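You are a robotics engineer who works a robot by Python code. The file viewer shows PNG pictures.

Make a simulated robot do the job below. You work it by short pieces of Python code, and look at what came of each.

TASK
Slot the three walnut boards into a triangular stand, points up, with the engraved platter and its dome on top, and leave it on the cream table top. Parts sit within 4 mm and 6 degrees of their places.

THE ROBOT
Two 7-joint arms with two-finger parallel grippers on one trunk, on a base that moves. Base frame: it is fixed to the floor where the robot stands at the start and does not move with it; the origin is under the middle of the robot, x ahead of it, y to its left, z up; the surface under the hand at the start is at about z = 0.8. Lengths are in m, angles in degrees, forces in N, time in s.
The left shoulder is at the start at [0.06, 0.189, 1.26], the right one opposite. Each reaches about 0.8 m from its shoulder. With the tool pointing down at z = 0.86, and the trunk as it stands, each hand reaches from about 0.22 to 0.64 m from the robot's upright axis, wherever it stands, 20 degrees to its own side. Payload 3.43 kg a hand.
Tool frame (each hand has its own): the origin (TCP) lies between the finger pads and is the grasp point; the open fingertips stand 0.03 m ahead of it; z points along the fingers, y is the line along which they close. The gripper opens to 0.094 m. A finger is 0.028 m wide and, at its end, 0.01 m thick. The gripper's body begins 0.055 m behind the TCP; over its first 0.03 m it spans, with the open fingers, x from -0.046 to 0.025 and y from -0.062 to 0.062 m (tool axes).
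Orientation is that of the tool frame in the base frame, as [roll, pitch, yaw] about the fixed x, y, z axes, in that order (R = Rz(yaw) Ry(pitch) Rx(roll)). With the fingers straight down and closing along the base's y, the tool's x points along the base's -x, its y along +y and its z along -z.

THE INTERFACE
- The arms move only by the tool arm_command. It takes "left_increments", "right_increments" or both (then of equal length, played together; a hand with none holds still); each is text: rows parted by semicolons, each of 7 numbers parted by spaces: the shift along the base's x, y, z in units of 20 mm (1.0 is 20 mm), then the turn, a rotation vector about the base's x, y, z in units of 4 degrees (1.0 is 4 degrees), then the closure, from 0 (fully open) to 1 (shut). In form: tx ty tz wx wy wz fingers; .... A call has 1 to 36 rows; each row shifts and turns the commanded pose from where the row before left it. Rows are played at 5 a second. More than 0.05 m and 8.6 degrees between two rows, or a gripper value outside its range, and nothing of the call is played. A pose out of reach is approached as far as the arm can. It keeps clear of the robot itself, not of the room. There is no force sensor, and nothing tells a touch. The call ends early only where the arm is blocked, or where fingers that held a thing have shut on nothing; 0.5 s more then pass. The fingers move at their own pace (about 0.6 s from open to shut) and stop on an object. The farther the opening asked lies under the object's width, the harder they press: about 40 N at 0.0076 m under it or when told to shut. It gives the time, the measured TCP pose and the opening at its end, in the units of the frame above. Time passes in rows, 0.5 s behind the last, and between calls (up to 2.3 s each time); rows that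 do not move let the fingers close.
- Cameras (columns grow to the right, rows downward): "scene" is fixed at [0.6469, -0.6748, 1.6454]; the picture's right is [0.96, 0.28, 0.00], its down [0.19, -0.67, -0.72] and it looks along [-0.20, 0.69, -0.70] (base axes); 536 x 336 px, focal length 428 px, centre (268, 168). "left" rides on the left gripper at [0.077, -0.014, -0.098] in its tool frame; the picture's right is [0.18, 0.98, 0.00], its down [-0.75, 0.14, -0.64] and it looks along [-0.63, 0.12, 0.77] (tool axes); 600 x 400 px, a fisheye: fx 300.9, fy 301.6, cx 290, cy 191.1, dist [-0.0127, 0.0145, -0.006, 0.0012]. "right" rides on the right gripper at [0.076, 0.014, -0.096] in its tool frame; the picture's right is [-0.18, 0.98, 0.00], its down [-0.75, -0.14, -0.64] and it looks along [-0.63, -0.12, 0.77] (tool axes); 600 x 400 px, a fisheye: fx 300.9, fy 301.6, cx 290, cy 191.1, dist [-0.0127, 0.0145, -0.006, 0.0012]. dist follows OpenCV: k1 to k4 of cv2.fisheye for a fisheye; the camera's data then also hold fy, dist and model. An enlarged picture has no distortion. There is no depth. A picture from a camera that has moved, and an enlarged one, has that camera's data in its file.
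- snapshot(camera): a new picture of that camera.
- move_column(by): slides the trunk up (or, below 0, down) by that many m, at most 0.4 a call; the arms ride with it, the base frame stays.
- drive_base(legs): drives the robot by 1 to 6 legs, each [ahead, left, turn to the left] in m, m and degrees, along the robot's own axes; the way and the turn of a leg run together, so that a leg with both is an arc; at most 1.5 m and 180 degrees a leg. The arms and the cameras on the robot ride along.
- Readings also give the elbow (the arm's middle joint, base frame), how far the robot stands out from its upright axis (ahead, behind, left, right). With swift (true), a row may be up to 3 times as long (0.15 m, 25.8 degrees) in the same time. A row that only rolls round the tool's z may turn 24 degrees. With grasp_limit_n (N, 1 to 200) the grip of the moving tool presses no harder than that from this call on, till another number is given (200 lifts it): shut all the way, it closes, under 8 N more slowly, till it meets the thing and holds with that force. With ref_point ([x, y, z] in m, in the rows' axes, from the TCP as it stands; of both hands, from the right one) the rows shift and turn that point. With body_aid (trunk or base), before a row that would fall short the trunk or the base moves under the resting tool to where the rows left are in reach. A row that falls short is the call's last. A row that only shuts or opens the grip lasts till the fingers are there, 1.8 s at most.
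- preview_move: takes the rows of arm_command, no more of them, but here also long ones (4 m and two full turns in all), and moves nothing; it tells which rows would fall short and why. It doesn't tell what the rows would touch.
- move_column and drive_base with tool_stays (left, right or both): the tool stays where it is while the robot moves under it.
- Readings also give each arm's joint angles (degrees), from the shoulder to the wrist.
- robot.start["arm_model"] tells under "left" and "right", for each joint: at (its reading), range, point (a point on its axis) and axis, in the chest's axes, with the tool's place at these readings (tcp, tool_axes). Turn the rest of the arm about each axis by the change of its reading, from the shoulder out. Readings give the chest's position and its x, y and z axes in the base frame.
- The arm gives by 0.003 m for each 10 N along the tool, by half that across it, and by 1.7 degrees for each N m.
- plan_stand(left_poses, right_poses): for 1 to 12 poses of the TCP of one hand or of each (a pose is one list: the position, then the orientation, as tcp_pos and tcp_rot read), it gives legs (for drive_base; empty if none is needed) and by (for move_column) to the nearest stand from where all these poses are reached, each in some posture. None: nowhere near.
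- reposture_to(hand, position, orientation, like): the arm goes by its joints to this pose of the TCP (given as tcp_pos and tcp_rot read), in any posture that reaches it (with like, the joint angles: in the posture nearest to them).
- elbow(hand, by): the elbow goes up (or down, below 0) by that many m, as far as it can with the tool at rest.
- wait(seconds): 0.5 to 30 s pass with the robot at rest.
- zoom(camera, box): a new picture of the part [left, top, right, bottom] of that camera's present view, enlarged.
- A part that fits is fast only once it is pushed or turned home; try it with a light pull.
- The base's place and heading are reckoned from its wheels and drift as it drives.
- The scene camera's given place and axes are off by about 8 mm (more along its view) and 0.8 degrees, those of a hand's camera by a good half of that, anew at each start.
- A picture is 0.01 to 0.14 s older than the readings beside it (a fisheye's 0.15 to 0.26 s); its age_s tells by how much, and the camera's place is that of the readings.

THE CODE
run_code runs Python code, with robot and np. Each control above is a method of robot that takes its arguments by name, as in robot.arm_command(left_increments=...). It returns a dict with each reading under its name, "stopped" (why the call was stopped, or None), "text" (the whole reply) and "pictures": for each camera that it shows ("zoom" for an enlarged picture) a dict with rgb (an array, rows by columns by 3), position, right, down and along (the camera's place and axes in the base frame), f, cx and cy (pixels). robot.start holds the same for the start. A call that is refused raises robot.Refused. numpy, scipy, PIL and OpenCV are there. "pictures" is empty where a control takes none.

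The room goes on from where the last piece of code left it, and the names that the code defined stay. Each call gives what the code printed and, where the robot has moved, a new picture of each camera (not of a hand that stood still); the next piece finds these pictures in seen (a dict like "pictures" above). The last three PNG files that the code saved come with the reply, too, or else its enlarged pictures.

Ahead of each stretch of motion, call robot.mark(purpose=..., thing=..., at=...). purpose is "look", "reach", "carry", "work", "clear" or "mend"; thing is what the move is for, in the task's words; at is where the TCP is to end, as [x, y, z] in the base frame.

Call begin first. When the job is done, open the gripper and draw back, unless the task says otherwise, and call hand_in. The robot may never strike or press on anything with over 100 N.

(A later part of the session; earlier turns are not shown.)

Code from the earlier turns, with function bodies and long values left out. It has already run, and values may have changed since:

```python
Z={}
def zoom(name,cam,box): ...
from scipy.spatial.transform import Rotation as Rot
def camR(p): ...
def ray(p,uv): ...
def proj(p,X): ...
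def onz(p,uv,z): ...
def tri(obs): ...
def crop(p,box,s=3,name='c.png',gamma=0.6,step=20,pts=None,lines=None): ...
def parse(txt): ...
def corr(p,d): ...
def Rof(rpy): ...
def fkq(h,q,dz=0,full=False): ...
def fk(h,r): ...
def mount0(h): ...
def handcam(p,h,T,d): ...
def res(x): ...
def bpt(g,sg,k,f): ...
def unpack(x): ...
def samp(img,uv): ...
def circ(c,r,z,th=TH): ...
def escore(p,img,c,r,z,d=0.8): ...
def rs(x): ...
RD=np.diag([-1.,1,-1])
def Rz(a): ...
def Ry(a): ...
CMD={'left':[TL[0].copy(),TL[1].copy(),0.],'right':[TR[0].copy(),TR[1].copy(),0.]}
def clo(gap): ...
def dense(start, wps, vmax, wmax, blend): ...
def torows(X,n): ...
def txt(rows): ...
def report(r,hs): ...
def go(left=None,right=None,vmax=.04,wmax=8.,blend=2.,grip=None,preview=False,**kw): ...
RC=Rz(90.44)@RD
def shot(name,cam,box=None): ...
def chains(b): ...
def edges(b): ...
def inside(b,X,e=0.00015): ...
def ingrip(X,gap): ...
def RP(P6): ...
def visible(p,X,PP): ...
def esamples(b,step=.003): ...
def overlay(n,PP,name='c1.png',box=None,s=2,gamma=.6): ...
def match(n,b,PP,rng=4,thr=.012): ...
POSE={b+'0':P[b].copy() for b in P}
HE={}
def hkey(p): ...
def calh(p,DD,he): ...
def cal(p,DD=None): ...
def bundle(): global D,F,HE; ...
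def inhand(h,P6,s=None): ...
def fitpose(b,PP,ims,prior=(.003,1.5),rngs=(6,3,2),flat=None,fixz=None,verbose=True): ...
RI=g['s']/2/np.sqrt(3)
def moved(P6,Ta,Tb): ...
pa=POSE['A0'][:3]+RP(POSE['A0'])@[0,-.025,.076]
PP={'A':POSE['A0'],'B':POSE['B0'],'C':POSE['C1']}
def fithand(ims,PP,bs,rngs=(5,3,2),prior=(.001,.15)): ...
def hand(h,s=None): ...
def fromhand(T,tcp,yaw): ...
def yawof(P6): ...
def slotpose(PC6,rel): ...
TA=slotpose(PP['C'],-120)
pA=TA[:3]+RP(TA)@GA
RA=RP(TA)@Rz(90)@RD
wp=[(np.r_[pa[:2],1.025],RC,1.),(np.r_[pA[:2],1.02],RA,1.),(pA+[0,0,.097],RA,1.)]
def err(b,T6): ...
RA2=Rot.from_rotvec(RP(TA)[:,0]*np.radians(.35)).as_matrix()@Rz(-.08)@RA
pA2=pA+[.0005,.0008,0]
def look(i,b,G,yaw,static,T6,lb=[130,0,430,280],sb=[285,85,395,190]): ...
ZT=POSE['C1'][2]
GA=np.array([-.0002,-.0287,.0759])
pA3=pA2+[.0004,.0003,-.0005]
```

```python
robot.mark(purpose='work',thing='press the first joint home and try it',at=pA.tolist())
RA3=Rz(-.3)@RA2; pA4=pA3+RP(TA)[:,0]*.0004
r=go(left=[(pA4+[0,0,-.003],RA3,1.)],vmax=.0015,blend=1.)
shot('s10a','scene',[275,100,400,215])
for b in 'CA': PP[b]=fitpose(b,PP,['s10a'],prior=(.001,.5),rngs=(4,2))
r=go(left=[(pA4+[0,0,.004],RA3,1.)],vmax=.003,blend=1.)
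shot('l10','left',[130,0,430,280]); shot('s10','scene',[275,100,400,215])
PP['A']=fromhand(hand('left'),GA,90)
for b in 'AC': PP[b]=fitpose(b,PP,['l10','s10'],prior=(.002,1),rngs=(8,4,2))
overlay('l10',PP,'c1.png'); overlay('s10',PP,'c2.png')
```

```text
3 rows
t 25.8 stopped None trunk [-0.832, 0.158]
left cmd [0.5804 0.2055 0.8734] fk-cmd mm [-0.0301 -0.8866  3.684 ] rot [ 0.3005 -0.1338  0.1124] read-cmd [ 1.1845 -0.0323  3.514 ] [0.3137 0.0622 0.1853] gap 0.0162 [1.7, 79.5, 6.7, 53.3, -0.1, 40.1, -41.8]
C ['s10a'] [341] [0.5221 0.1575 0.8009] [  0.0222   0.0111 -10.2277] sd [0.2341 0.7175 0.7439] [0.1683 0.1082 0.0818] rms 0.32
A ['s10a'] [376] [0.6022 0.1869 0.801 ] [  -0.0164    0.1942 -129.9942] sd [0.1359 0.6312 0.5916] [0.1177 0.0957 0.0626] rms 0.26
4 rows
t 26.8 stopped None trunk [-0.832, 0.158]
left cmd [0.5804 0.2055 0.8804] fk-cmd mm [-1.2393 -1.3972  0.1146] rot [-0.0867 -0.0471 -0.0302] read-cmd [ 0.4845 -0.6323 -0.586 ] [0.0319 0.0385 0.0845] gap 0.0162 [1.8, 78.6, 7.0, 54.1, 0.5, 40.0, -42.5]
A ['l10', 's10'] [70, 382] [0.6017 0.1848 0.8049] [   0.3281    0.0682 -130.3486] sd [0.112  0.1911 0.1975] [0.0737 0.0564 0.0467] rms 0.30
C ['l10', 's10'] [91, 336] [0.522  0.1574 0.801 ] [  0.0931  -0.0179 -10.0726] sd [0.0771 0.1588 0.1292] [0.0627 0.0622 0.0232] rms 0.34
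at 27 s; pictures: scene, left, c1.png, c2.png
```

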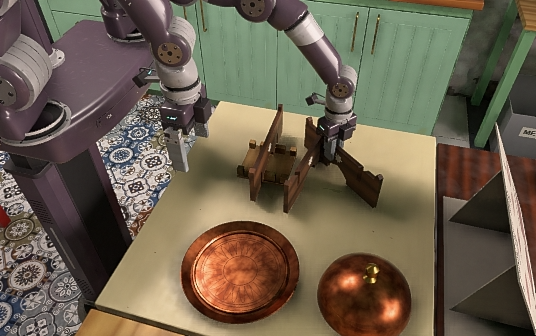

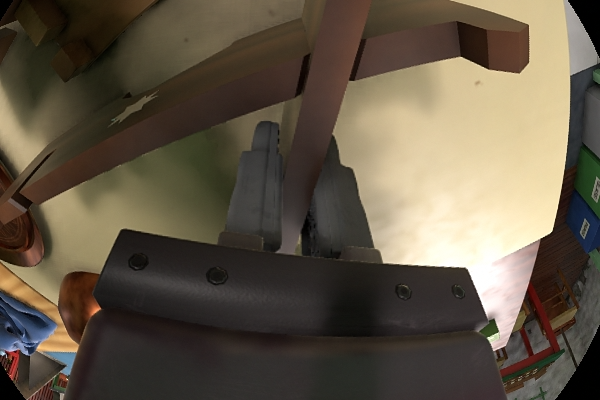

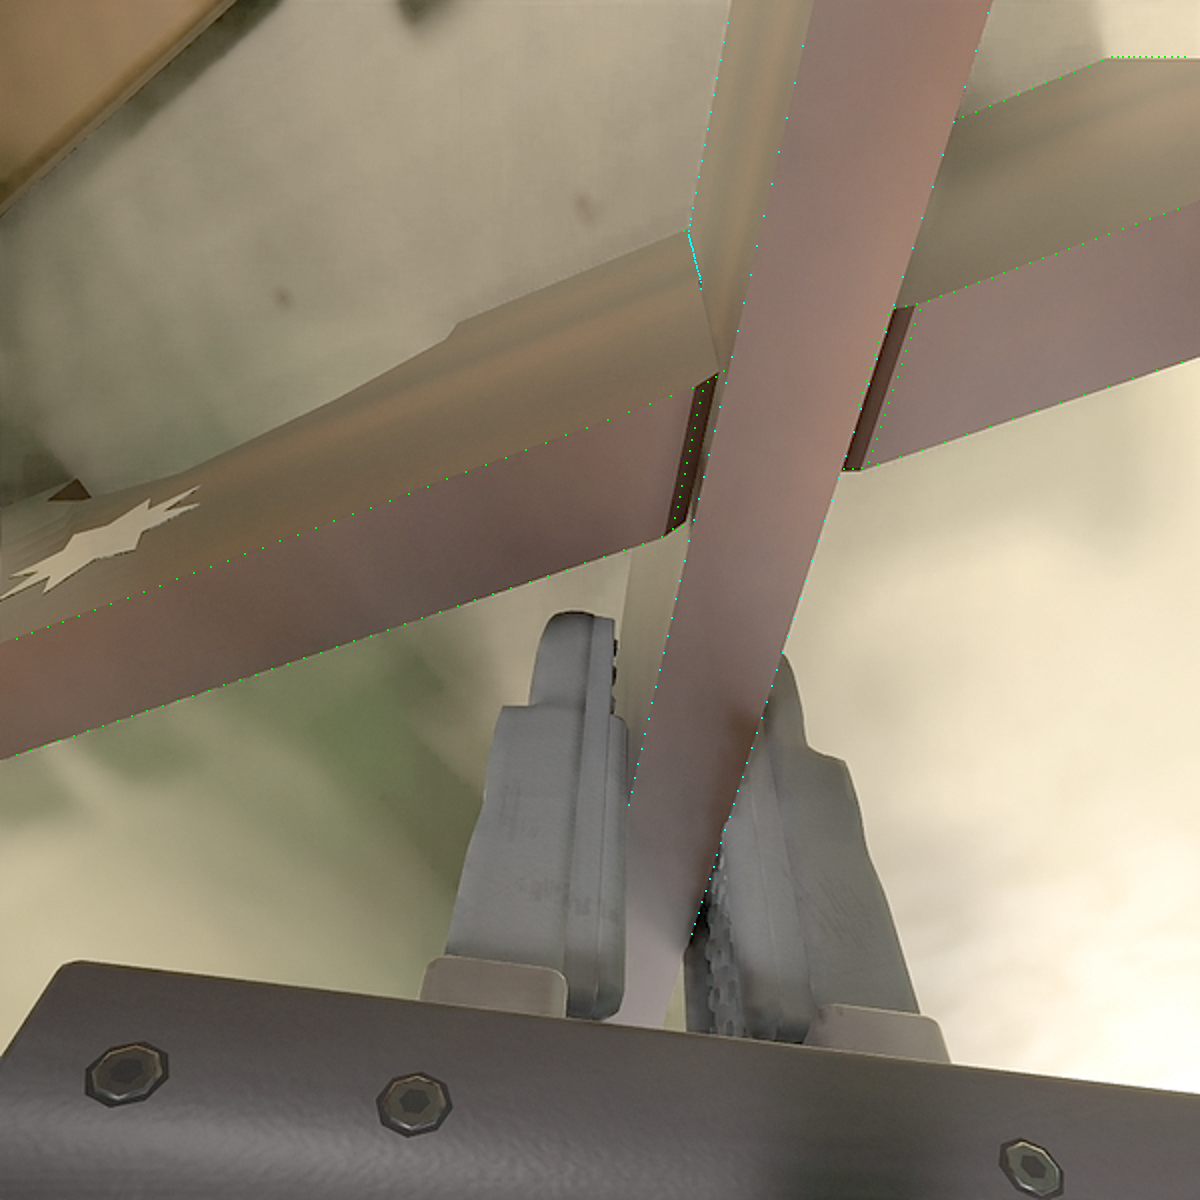

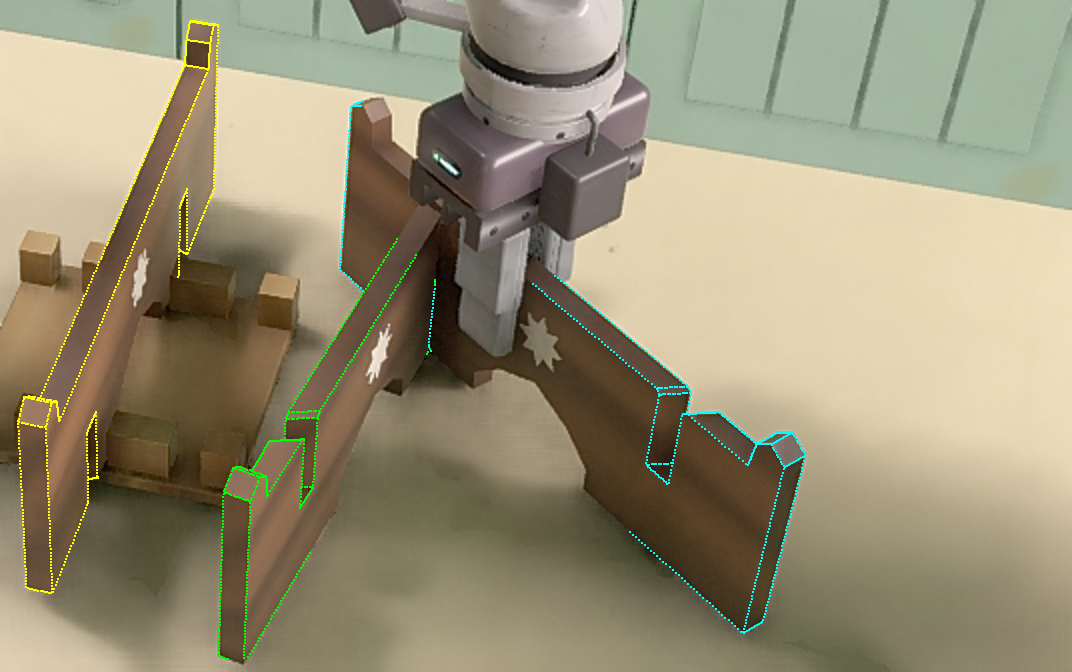

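```python
RA4=Rz(.1)@RA3
r=go(left=[(pA4+[0,0,-.002],RA4,1.)],vmax=.003,blend=1.)
robot.mark(purpose='clear',thing='walnut board with one top and one bottom slot',at=[pA4[0],pA4[1],.97])
r=robot.arm_command(left_increments='0 0 0 0 0 0 %.3f'%clo(.034)); CMD['left'][2]=clo(.034); report(r,['left'])
pb=POSE['B0'][:3]+[.0003,0,.076]; RB=Rz(yawof(POSE['B0'])-90)@RD
robot.mark(purpose='reach',thing='walnut board with two bottom slots',at=pb.tolist())
r=go(left=[(np.r_[pA4[:2],.975],RA4,clo(.034)),(np.r_[pb[:2],.975],RB,clo(.034)),(np.r_[pb[:2],.95],RB,clo(.034))],vmax=.03,blend=2.)
shot('l11','left',[150,0,450,280]); shot('l11b','left',[360,20,560,240]); shot('s11','scene',[275,105,400,215]); shot('s11b','scene',[220,120,310,210])
PP['A'][2]=ZT
for b in 'AC': PP[b]=fitpose(b,PP,['s11'],prior=(.002,1),rngs=(5,3,2),fixz=ZT,flat=.05)
PP['B']=fitpose('B',PP,['s11b'],prior=(.001,.3),rngs=(3,2),fixz=POSE['B0'][2],flat=.05)
fithand(['l11','l11b'],PP,'ABC'); inhand('left',PP['B'])
overlay('l11b',PP,'c1.png'); overlay('s11',PP,'c2.png')
```

```text
3 rows
t 27.6 stopped None trunk [-0.832, 0.158]
left cmd [0.5804 0.2055 0.8744] fk-cmd mm [ 0.6529 -1.1212  2.446 ] rot [-0.0296  0.0552 -0.1097] read-cmd [ 0.2845 -1.1323  1.814 ] [-0.1969  0.2325 -0.2172] gap 0.0162 [1.8, 79.9, 6.5, 52.7, 0.4, 40.7, -42.4]
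t 28.4 stopped None trunk [-0.832, 0.158]
left cmd [0.5804 0.2055 0.8744] fk-cmd mm [ 0.3448 -1.1289  0.985 ] rot [-0.029   0.0552 -0.1092] read-cmd [ 1.2845 -0.8323 -0.686 ] [-0.1322  0.3087 -0.2169] gap 0.034 [1.8, 80.1, 6.5, 52.6, 0.4, 40.6, -42.4]
13 rows
t 31.2 stopped None trunk [-0.832, 0.158]
left cmd [0.4053 0.1685 0.95  ] fk-cmd mm [-1.4749 -1.8987  0.5552] rot [-0.0469 -0.2007 -0.0629] read-cmd [-0.631  -2.5804  0.    ] [-0.1    -0.0008 -0.0625] gap 0.034 [-3.7, 40.6, 24.7, 104.6, 0.2, 9.9, -86.1]
A ['s11'] [518] [0.6018 0.1857 0.8009] [  -0.0066    0.0189 -130.3714] sd [0.0805 0.1557 0.0985] [0.0437 0.0394 0.0381] rms 0.26
C ['s11'] [540] [0.522  0.1571 0.8009] [ -0.0033  -0.0023 -10.1612] sd [0.0794 0.1708 0.0991] [0.0375 0.0443 0.0281] rms 0.31
B ['s11b'] [348] [0.4051 0.1684 0.8091] [ 0.0099 -0.0163  0.4157] sd [0.0813 0.2144 0.0989] [0.0434 0.0416 0.0337] rms 0.33
hand err [0.3008 0.0627 2.7344] [0.1529 0.117  0.1821] sd [0.0479 0.0957 0.2148] rms 0.50
TCP in board (v,u,w) mm [ -0.872   -1.7608 144.2174] rot [  0.0683   0.0956 -89.8342]
at 31 s; pictures: scene, left, c1.png, c2.png
```

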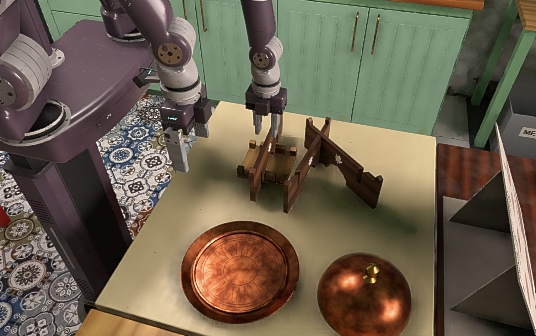

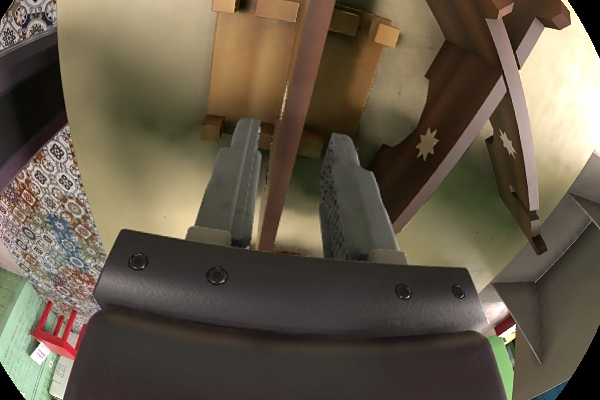

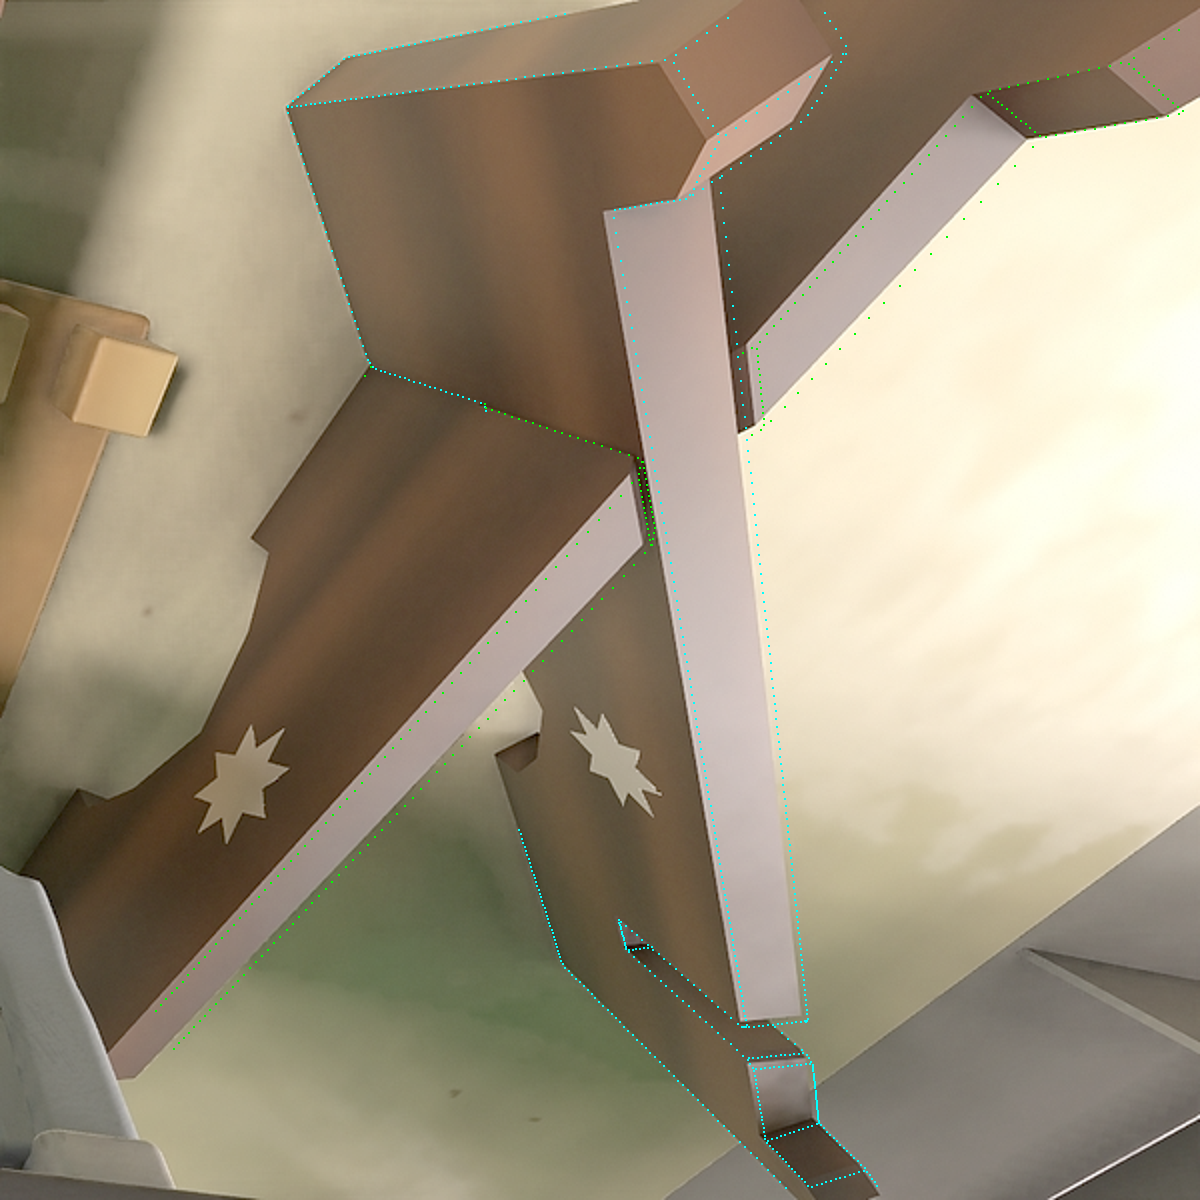

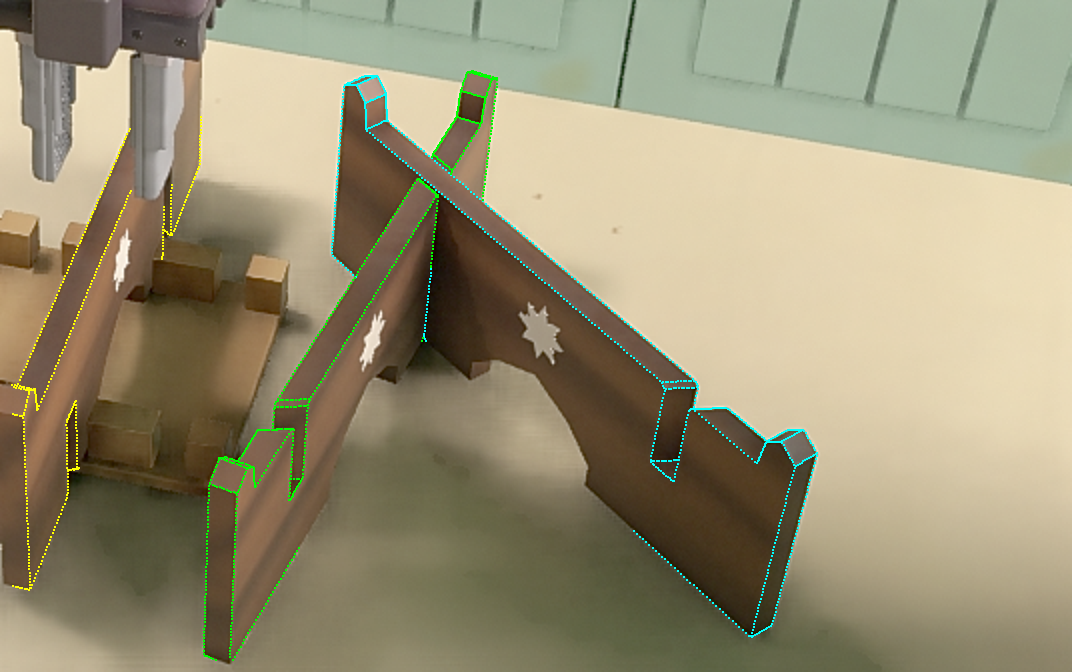

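```python
HE.pop(hkey(Z['l11']))
fithand(['l11b'],PP,'AC',rngs=(14,10,6,3,2),prior=(.003,.4)); inhand('left',PP['B'])
fithand(['l11','l11b'],PP,'ABC',rngs=(5,3,2),prior=(.003,.4)); inhand('left',PP['B'])
print(Z['l11']['position'],Z['l11b']['position'],seen['left']['position'],handcam(Z['l11'],'left',Z['l11']['T'],np.zeros(6))['position'],Z['l11']['age_s'])
overlay('l11b',PP,'c1.png'); overlay('l11',PP,'c2.png')
```

```text
hand err [0.1236 0.2245 5.8363] [-0.0436  0.3235  0.2288] sd [0.0709 0.0797 0.1292] rms 0.22
TCP in board (v,u,w) mm [ -1.0471  -1.5972 147.3194] rot [ -0.1399  -0.099  -89.787 ]
hand err [0.1782 0.2748 5.7726] [-0.0623  0.3208  0.22  ] sd [0.0393 0.0635 0.085 ] rms 0.24
TCP in board (v,u,w) mm [ -0.9922  -1.5473 147.2557] rot [ -0.1373  -0.1178 -89.7957]
[0.3903 0.2446 1.0474] [0.3903 0.2446 1.0474] [0.3903 0.2446 1.0474] [0.389  0.2424 1.0476] 0.218
at 31 s; pictures: c1.png, c2.png
```

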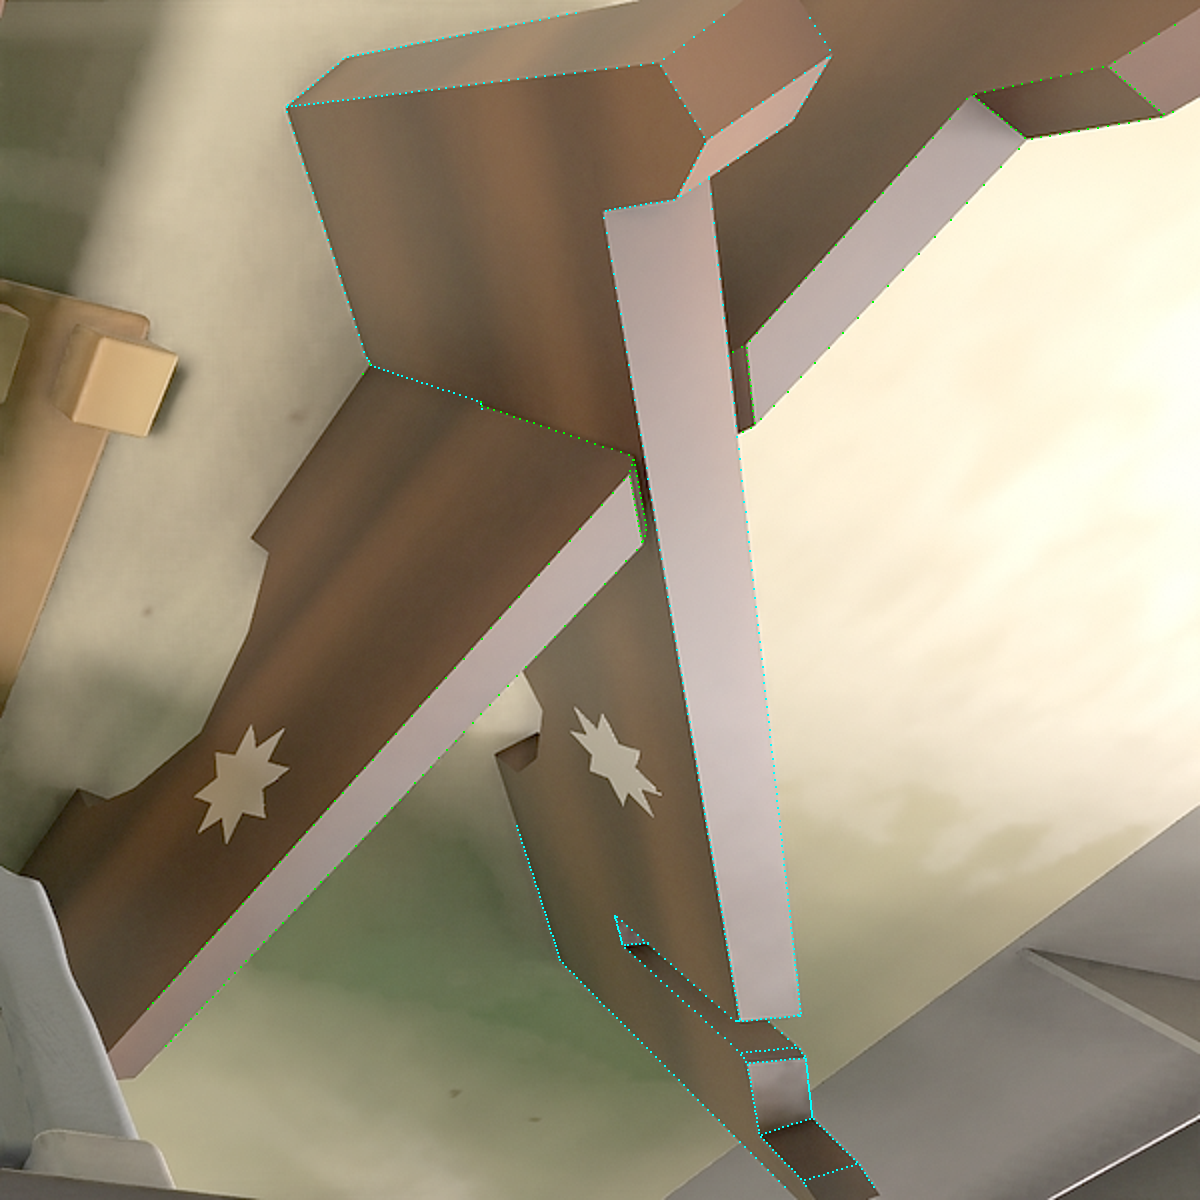

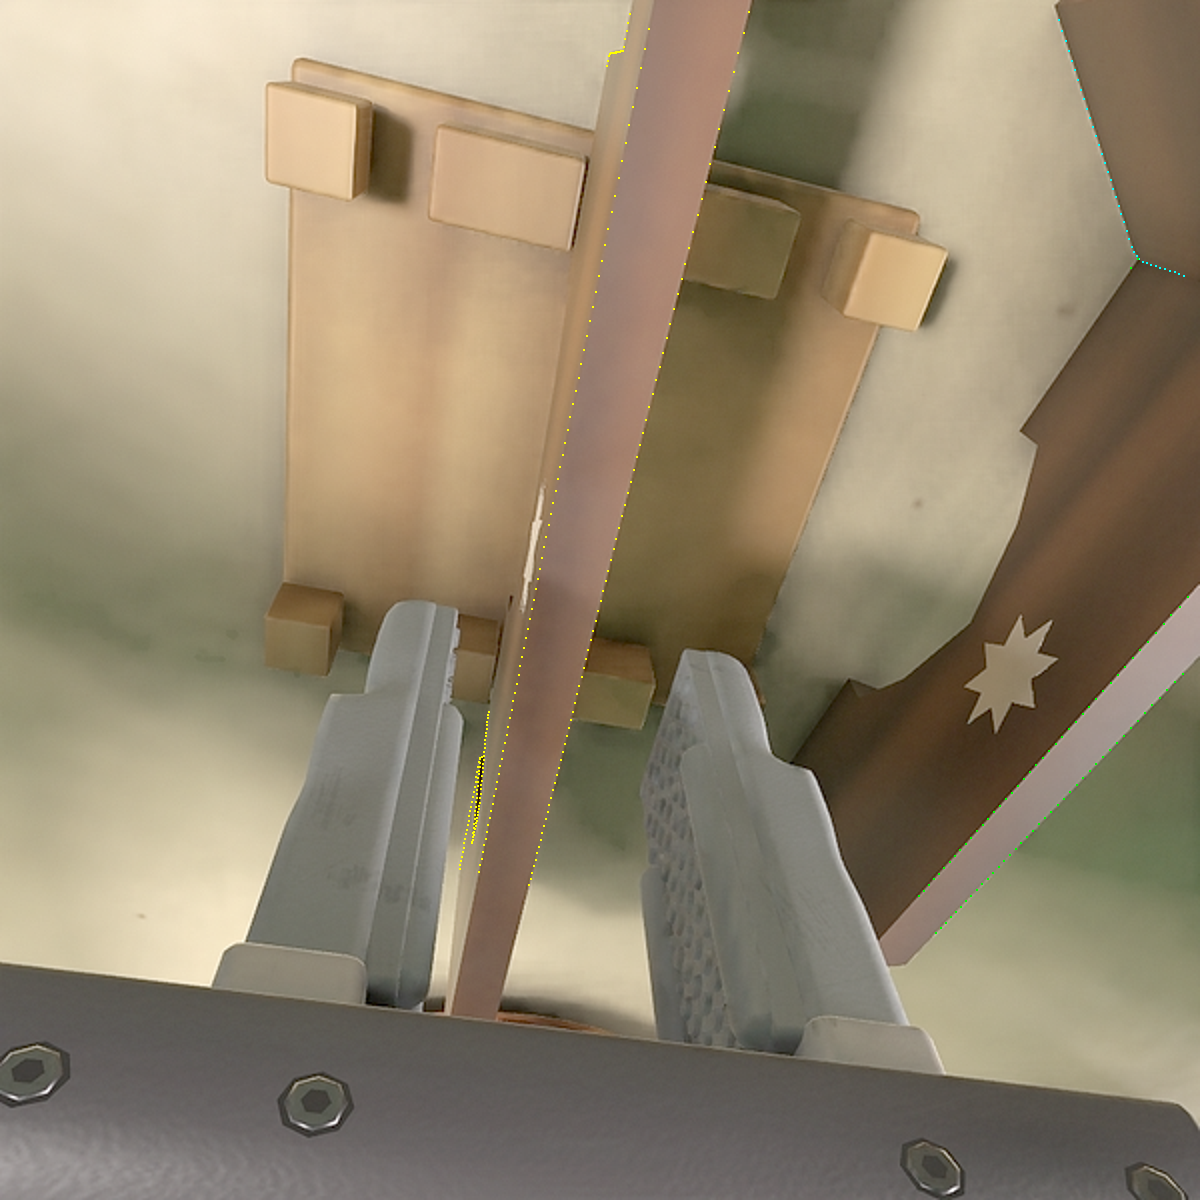

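```python
shot('l11c','left',[360,20,560,240]); HE.pop(hkey(Z['l11']))
fithand(['l11c'],PP,'AC',rngs=(14,10,6,3,2),prior=(.003,.4))
r=go(left=[(pb+[.0004,.001,0],RB,clo(.034))],vmax=.016,grip=1.)
shot('l12','left',[150,0,450,280]); shot('l12b','left',[380,40,590,290]); shot('s12','scene',[220,110,310,210])
fithand(['l12b'],PP,'AC',rngs=(10,6,3,2),prior=(.002,.3)); inhand('left',PP['B'])
T=hand('left'); GB=RP(PP['B']).T@(T[0]-PP['B'][:3]); GB[0]=0
PP['B']=fromhand(T,GB,-90)
PP['B']=fitpose('B',PP,['l12','s12'],prior=(.001,.5),rngs=(4,3,2)); inhand('left',PP['B'])
overlay('l12',PP,'c1.png'); overlay('s12',PP,'c2.png')
```

```text
hand err [0.122  0.2176 5.8262] [-0.04    0.321   0.2295] sd [0.071  0.0797 0.1291] rms 0.22
7 rows
t 33.4 stopped None trunk [-0.832, 0.158]
left cmd [0.4057 0.1695 0.8851] fk-cmd mm [-0.4647 -1.8807  0.044 ] rot [-0.0617  0.0002  0.1372] read-cmd [ 1.269  -2.3804  0.3288] [-0.1008  0.0992  0.0375] gap 0.0157 [-3.5, 51.7, 26.8, 96.4, 0.7, 5.1, -86.6]
hand err [ 0.0811 -0.3518  1.1508] [-0.0333  0.1324 -0.1135] sd [0.123  0.0676 0.1133] rms 0.24
TCP in board (v,u,w) mm [ 0.3037 -1.1776 77.1934] rot [ -0.1498  -0.1037 -89.9293]
B ['l12', 's12'] [72, 255] [0.405  0.1687 0.8093] [0.1015 0.1027 0.417 ] sd [0.1002 0.0721 0.1969] [0.0711 0.0703 0.0319] rms 0.28
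TCP in board (v,u,w) mm [ 0.2177 -1.3003 76.9736] rot [ -0.0309  -0.1954 -89.9308]
at 33 s; pictures: scene, left, c1.png, c2.png
```

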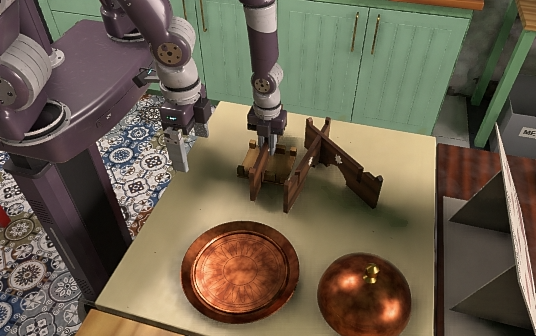

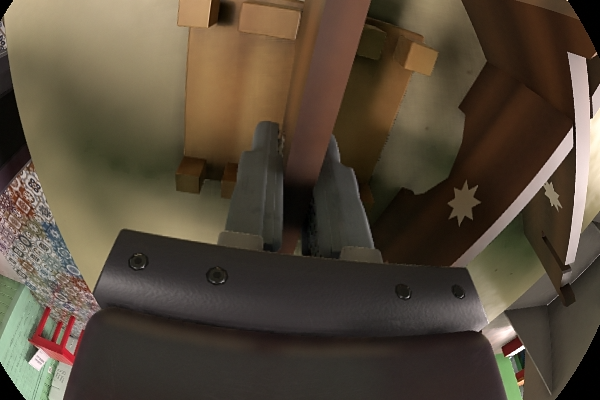

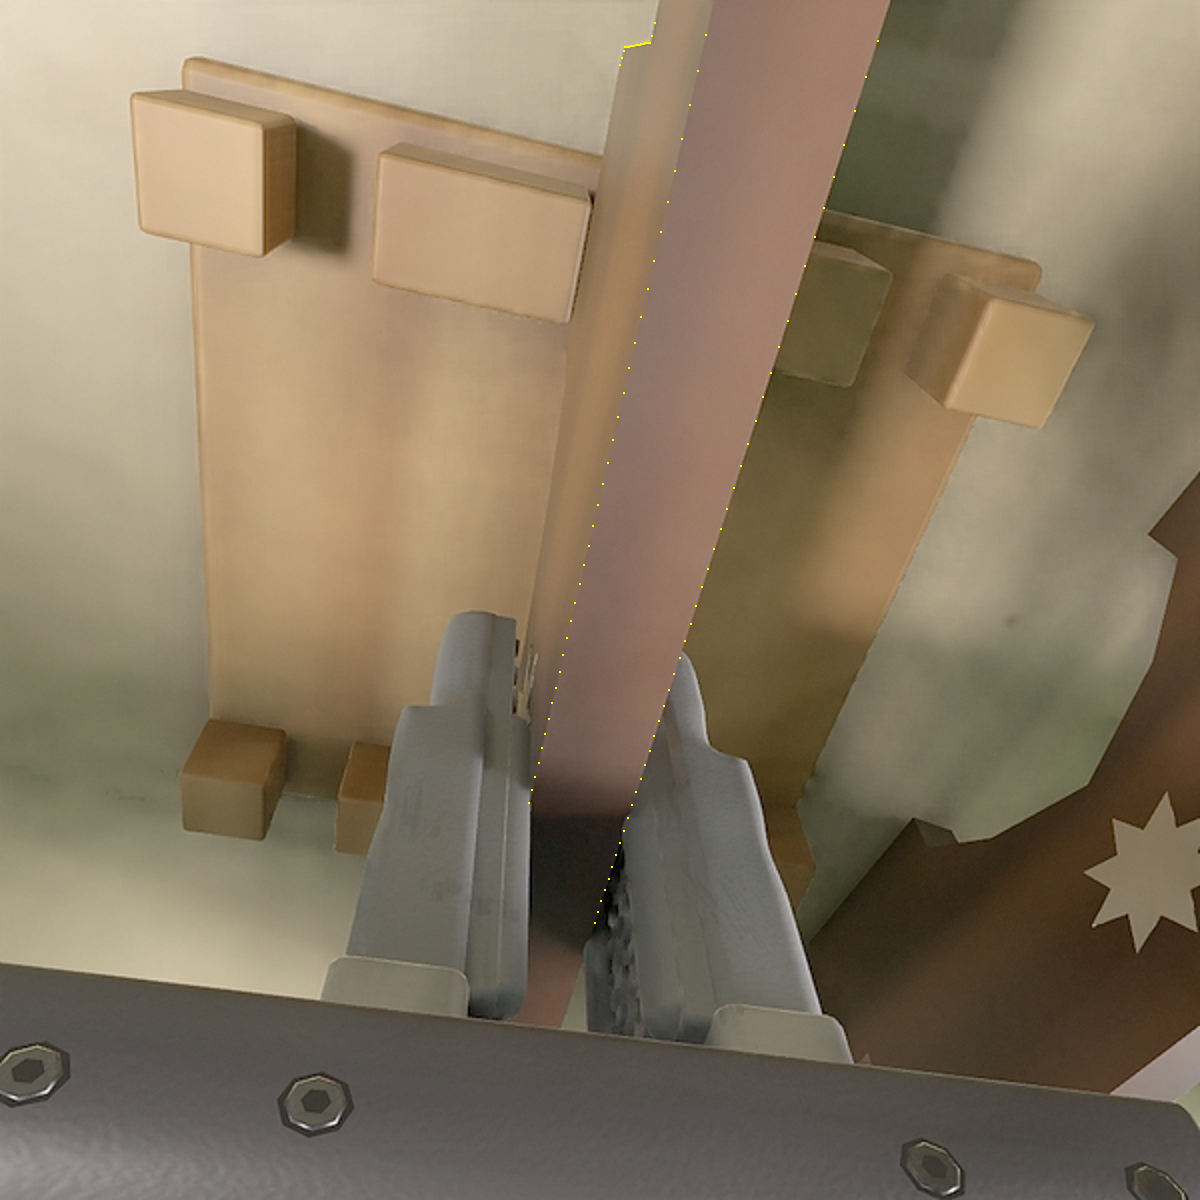

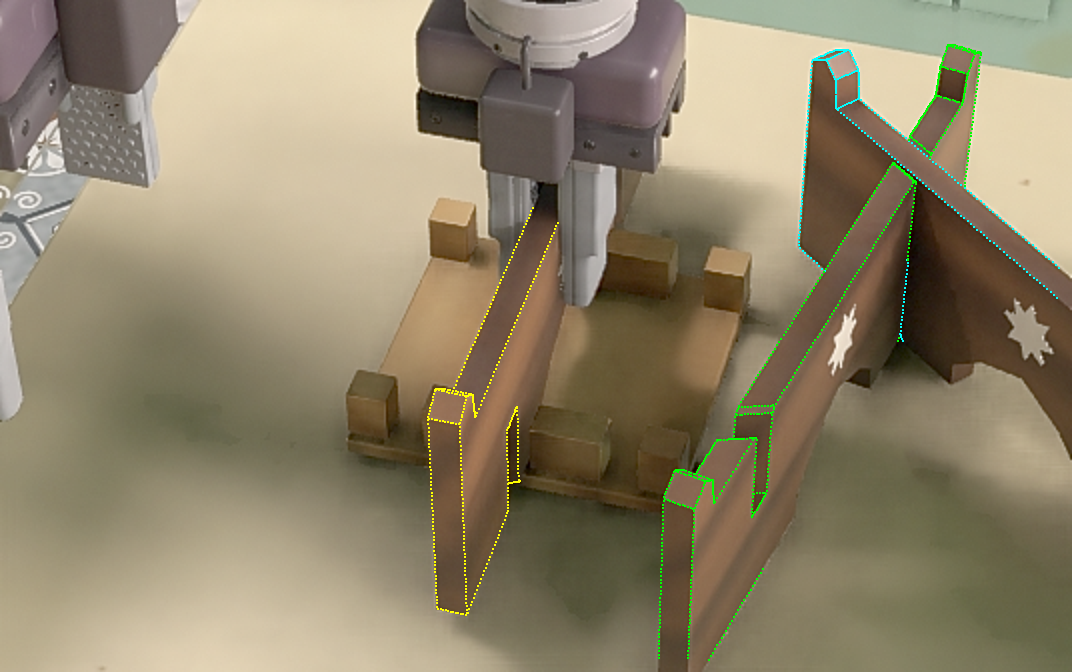

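```python
def targetB():
    a=PP['A'][:3]+RP(PP['A'])@[0,.085,0]; c_=PP['C'][:3]+RP(PP['C'])@[0,-.085,0]; d=c_-a
    y=np.degrees(np.arctan2(d[1],d[0]))-90; print('open slots apart',np.linalg.norm(d)*1000,'yaw',y%360)
    return np.r_[(a+c_)[:2]/2,ZT,Rot.from_matrix(Rz(y)).as_rotvec()]
TB=targetB(); GB=np.array([.0001,-.0013,.0768])
pB=TB[:3]+RP(TB)@GB+[.0004,.0003,0]; RB2=RP(TB)@Rz(-90)@RD; pb2=CMD['left'][0]
robot.mark(purpose='carry',thing='walnut board with two bottom slots',at=pB.tolist())
r=go(left=[(np.r_[pb2[:2],1.02],RB,1.),(np.r_[pB[:2],1.02],RB2,1.),(pB+[0,0,.097],RB2,1.)],vmax=.028,wmax=8.3,blend=2.,grip=1.)
look(13,'B',GB,-90,'AC',TB,lb=[150,0,500,280],sb=[265,95,400,215])
```

```text
open slots apart 169.51738833637555 yaw 109.71065505285299
22 rows
t 38.2 stopped None trunk [-0.832, 0.158]
left cmd [0.5884 0.1029 0.9747] fk-cmd mm [-0.3516  0.5402  1.4782] rot [ 0.2032 -0.1381 -0.1064] read-cmd [ 0.9203 -0.5956  1.114 ] [ 0.2893 -0.2152 -0.1101] gap 0.0157 [-9.3, 67.6, 5.3, 58.6, -0.3, 48.4, 29.1]
A ['s13'] [308] [0.602  0.1859 0.8009] [  -0.0089    0.1999 -130.3738] sd [0.1654 0.288  0.0987] [0.1379 0.1013 0.065 ] rms 0.26
C ['s13'] [306] [0.522  0.1574 0.8009] [  0.0428   0.0041 -10.1657] sd [0.2046 0.3703 0.0989] [0.1141 0.1147 0.0724] rms 0.32
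hand err [ 0.3454 -0.772   2.4999] [0.1197 0.0131 0.0403] sd [0.1034 0.1503 0.1982] rms 0.29
B ['l13', 's13'] [103, 512] [0.5872 0.1023 0.9001] [ -0.129   -0.0995 109.5732] sd [0.0702 0.1021 0.1133] [0.0577 0.0583 0.0543] rms 0.38
TCP in board (v,u,w) mm [ 0.1111 -1.4194 78.5296] rot [  0.1627  -0.097  -89.9289]
B rot err [-0.129  -0.0995 -0.1375]
  slot -1 world [ 0.4732  0.0161 99.4369] board [-0.1445 -0.4509 99.4369]
  slot 1 world [ 0.3363  0.401  99.054 ] board [ 0.264  -0.4518 99.054 ]
at 38 s; pictures: scene, left, c1.png, c2.png
```

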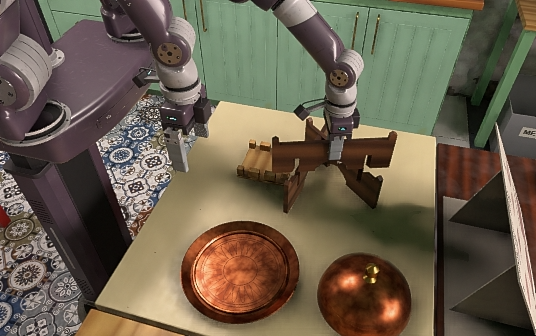

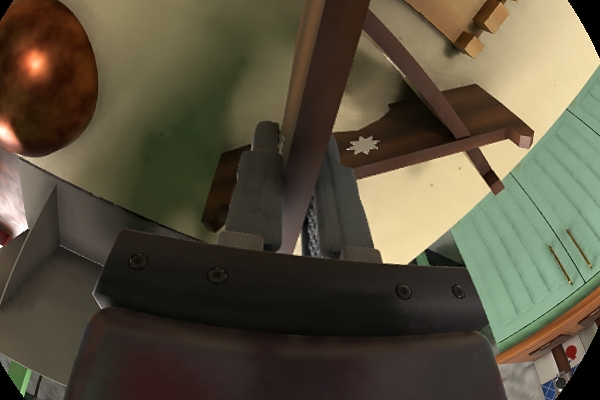

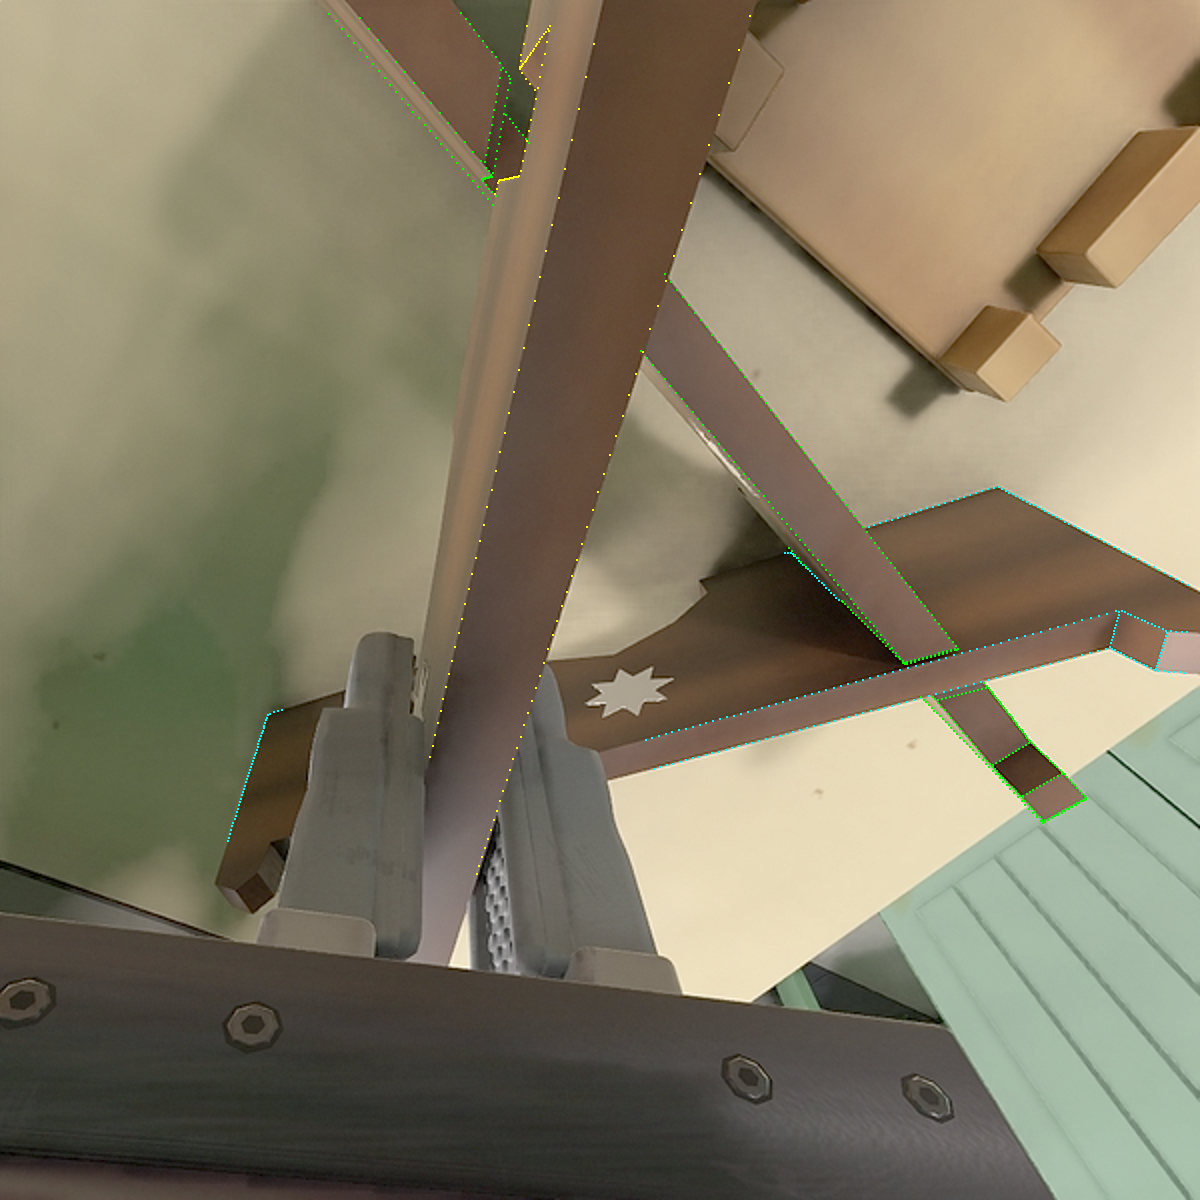

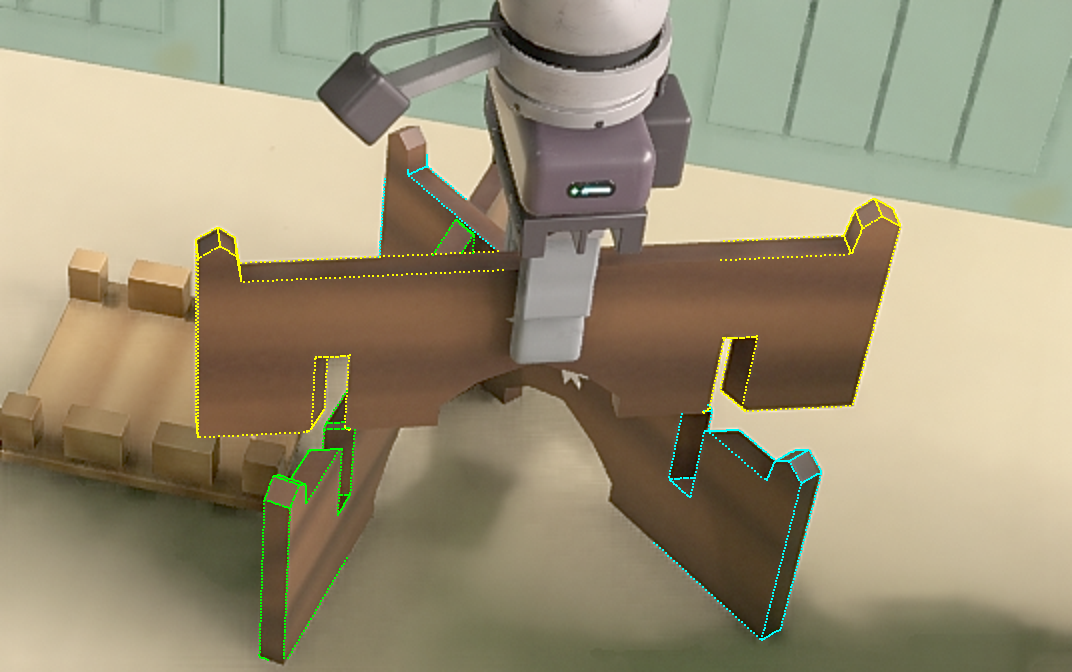

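```python
RB3=Rz(.1)@RB2; pB2=pB+[-.0002,0,0]
robot.mark(purpose='work',thing='last walnut board into both slots',at=pB2.tolist())
r=go(left=[(pB2+[0,0,.05],RB3,1.)],vmax=.006,blend=1.5,grip=1.)
look(14,'B',GB,-90,'AC',TB,lb=[150,0,500,280],sb=[265,100,400,215])
```

```text
10 rows
t 40.5 stopped None trunk [-0.832, 0.158]
left cmd [0.5882 0.1029 0.9277] fk-cmd mm [-1.0957 -1.3234  0.1878] rot [-0.0889 -0.0901 -0.2378] read-cmd [ 0.3203 -1.3956  0.114 ] [-0.     -0.     -0.2107] gap 0.0157 [-9.4, 74.4, 5.7, 54.0, 0.1, 45.8, 28.9]
A ['s14'] [205] [0.6019 0.1858 0.8009] [  -0.0104    0.2094 -130.6422] sd [0.2042 0.3267 0.099 ] [0.1431 0.1214 0.1051] rms 0.25
C ['s14'] [263] [0.5222 0.1573 0.8009] [  0.0988   0.4018 -10.1405] sd [0.2165 0.607  0.0992] [0.1765 0.1116 0.091 ] rms 0.32
hand err [0.6181 0.3    2.1889] [ 0.0089  0.0094 -0.0414] sd [0.0609 0.092  0.1711] rms 0.27
B ['l14', 's14'] [81, 419] [0.5865 0.101  0.8518] [  0.0542   0.2158 109.5106] sd [0.0958 0.1302 0.1244] [0.0787 0.0675 0.0561] rms 0.39
TCP in board (v,u,w) mm [ 0.1254 -1.3999 78.2536] rot [  0.1133  -0.1034 -89.9793]
B rot err [ 0.0542  0.2158 -0.2   ]
  slot -1 world [-0.2369 -1.359  50.8452] board [-1.1995  0.6813 50.8452]
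  slot 1 world [-0.4362 -0.7993 51.0061] board [-0.6053  0.6802 51.0061]
at 41 s; pictures: scene, left, c1.png, c2.png
```

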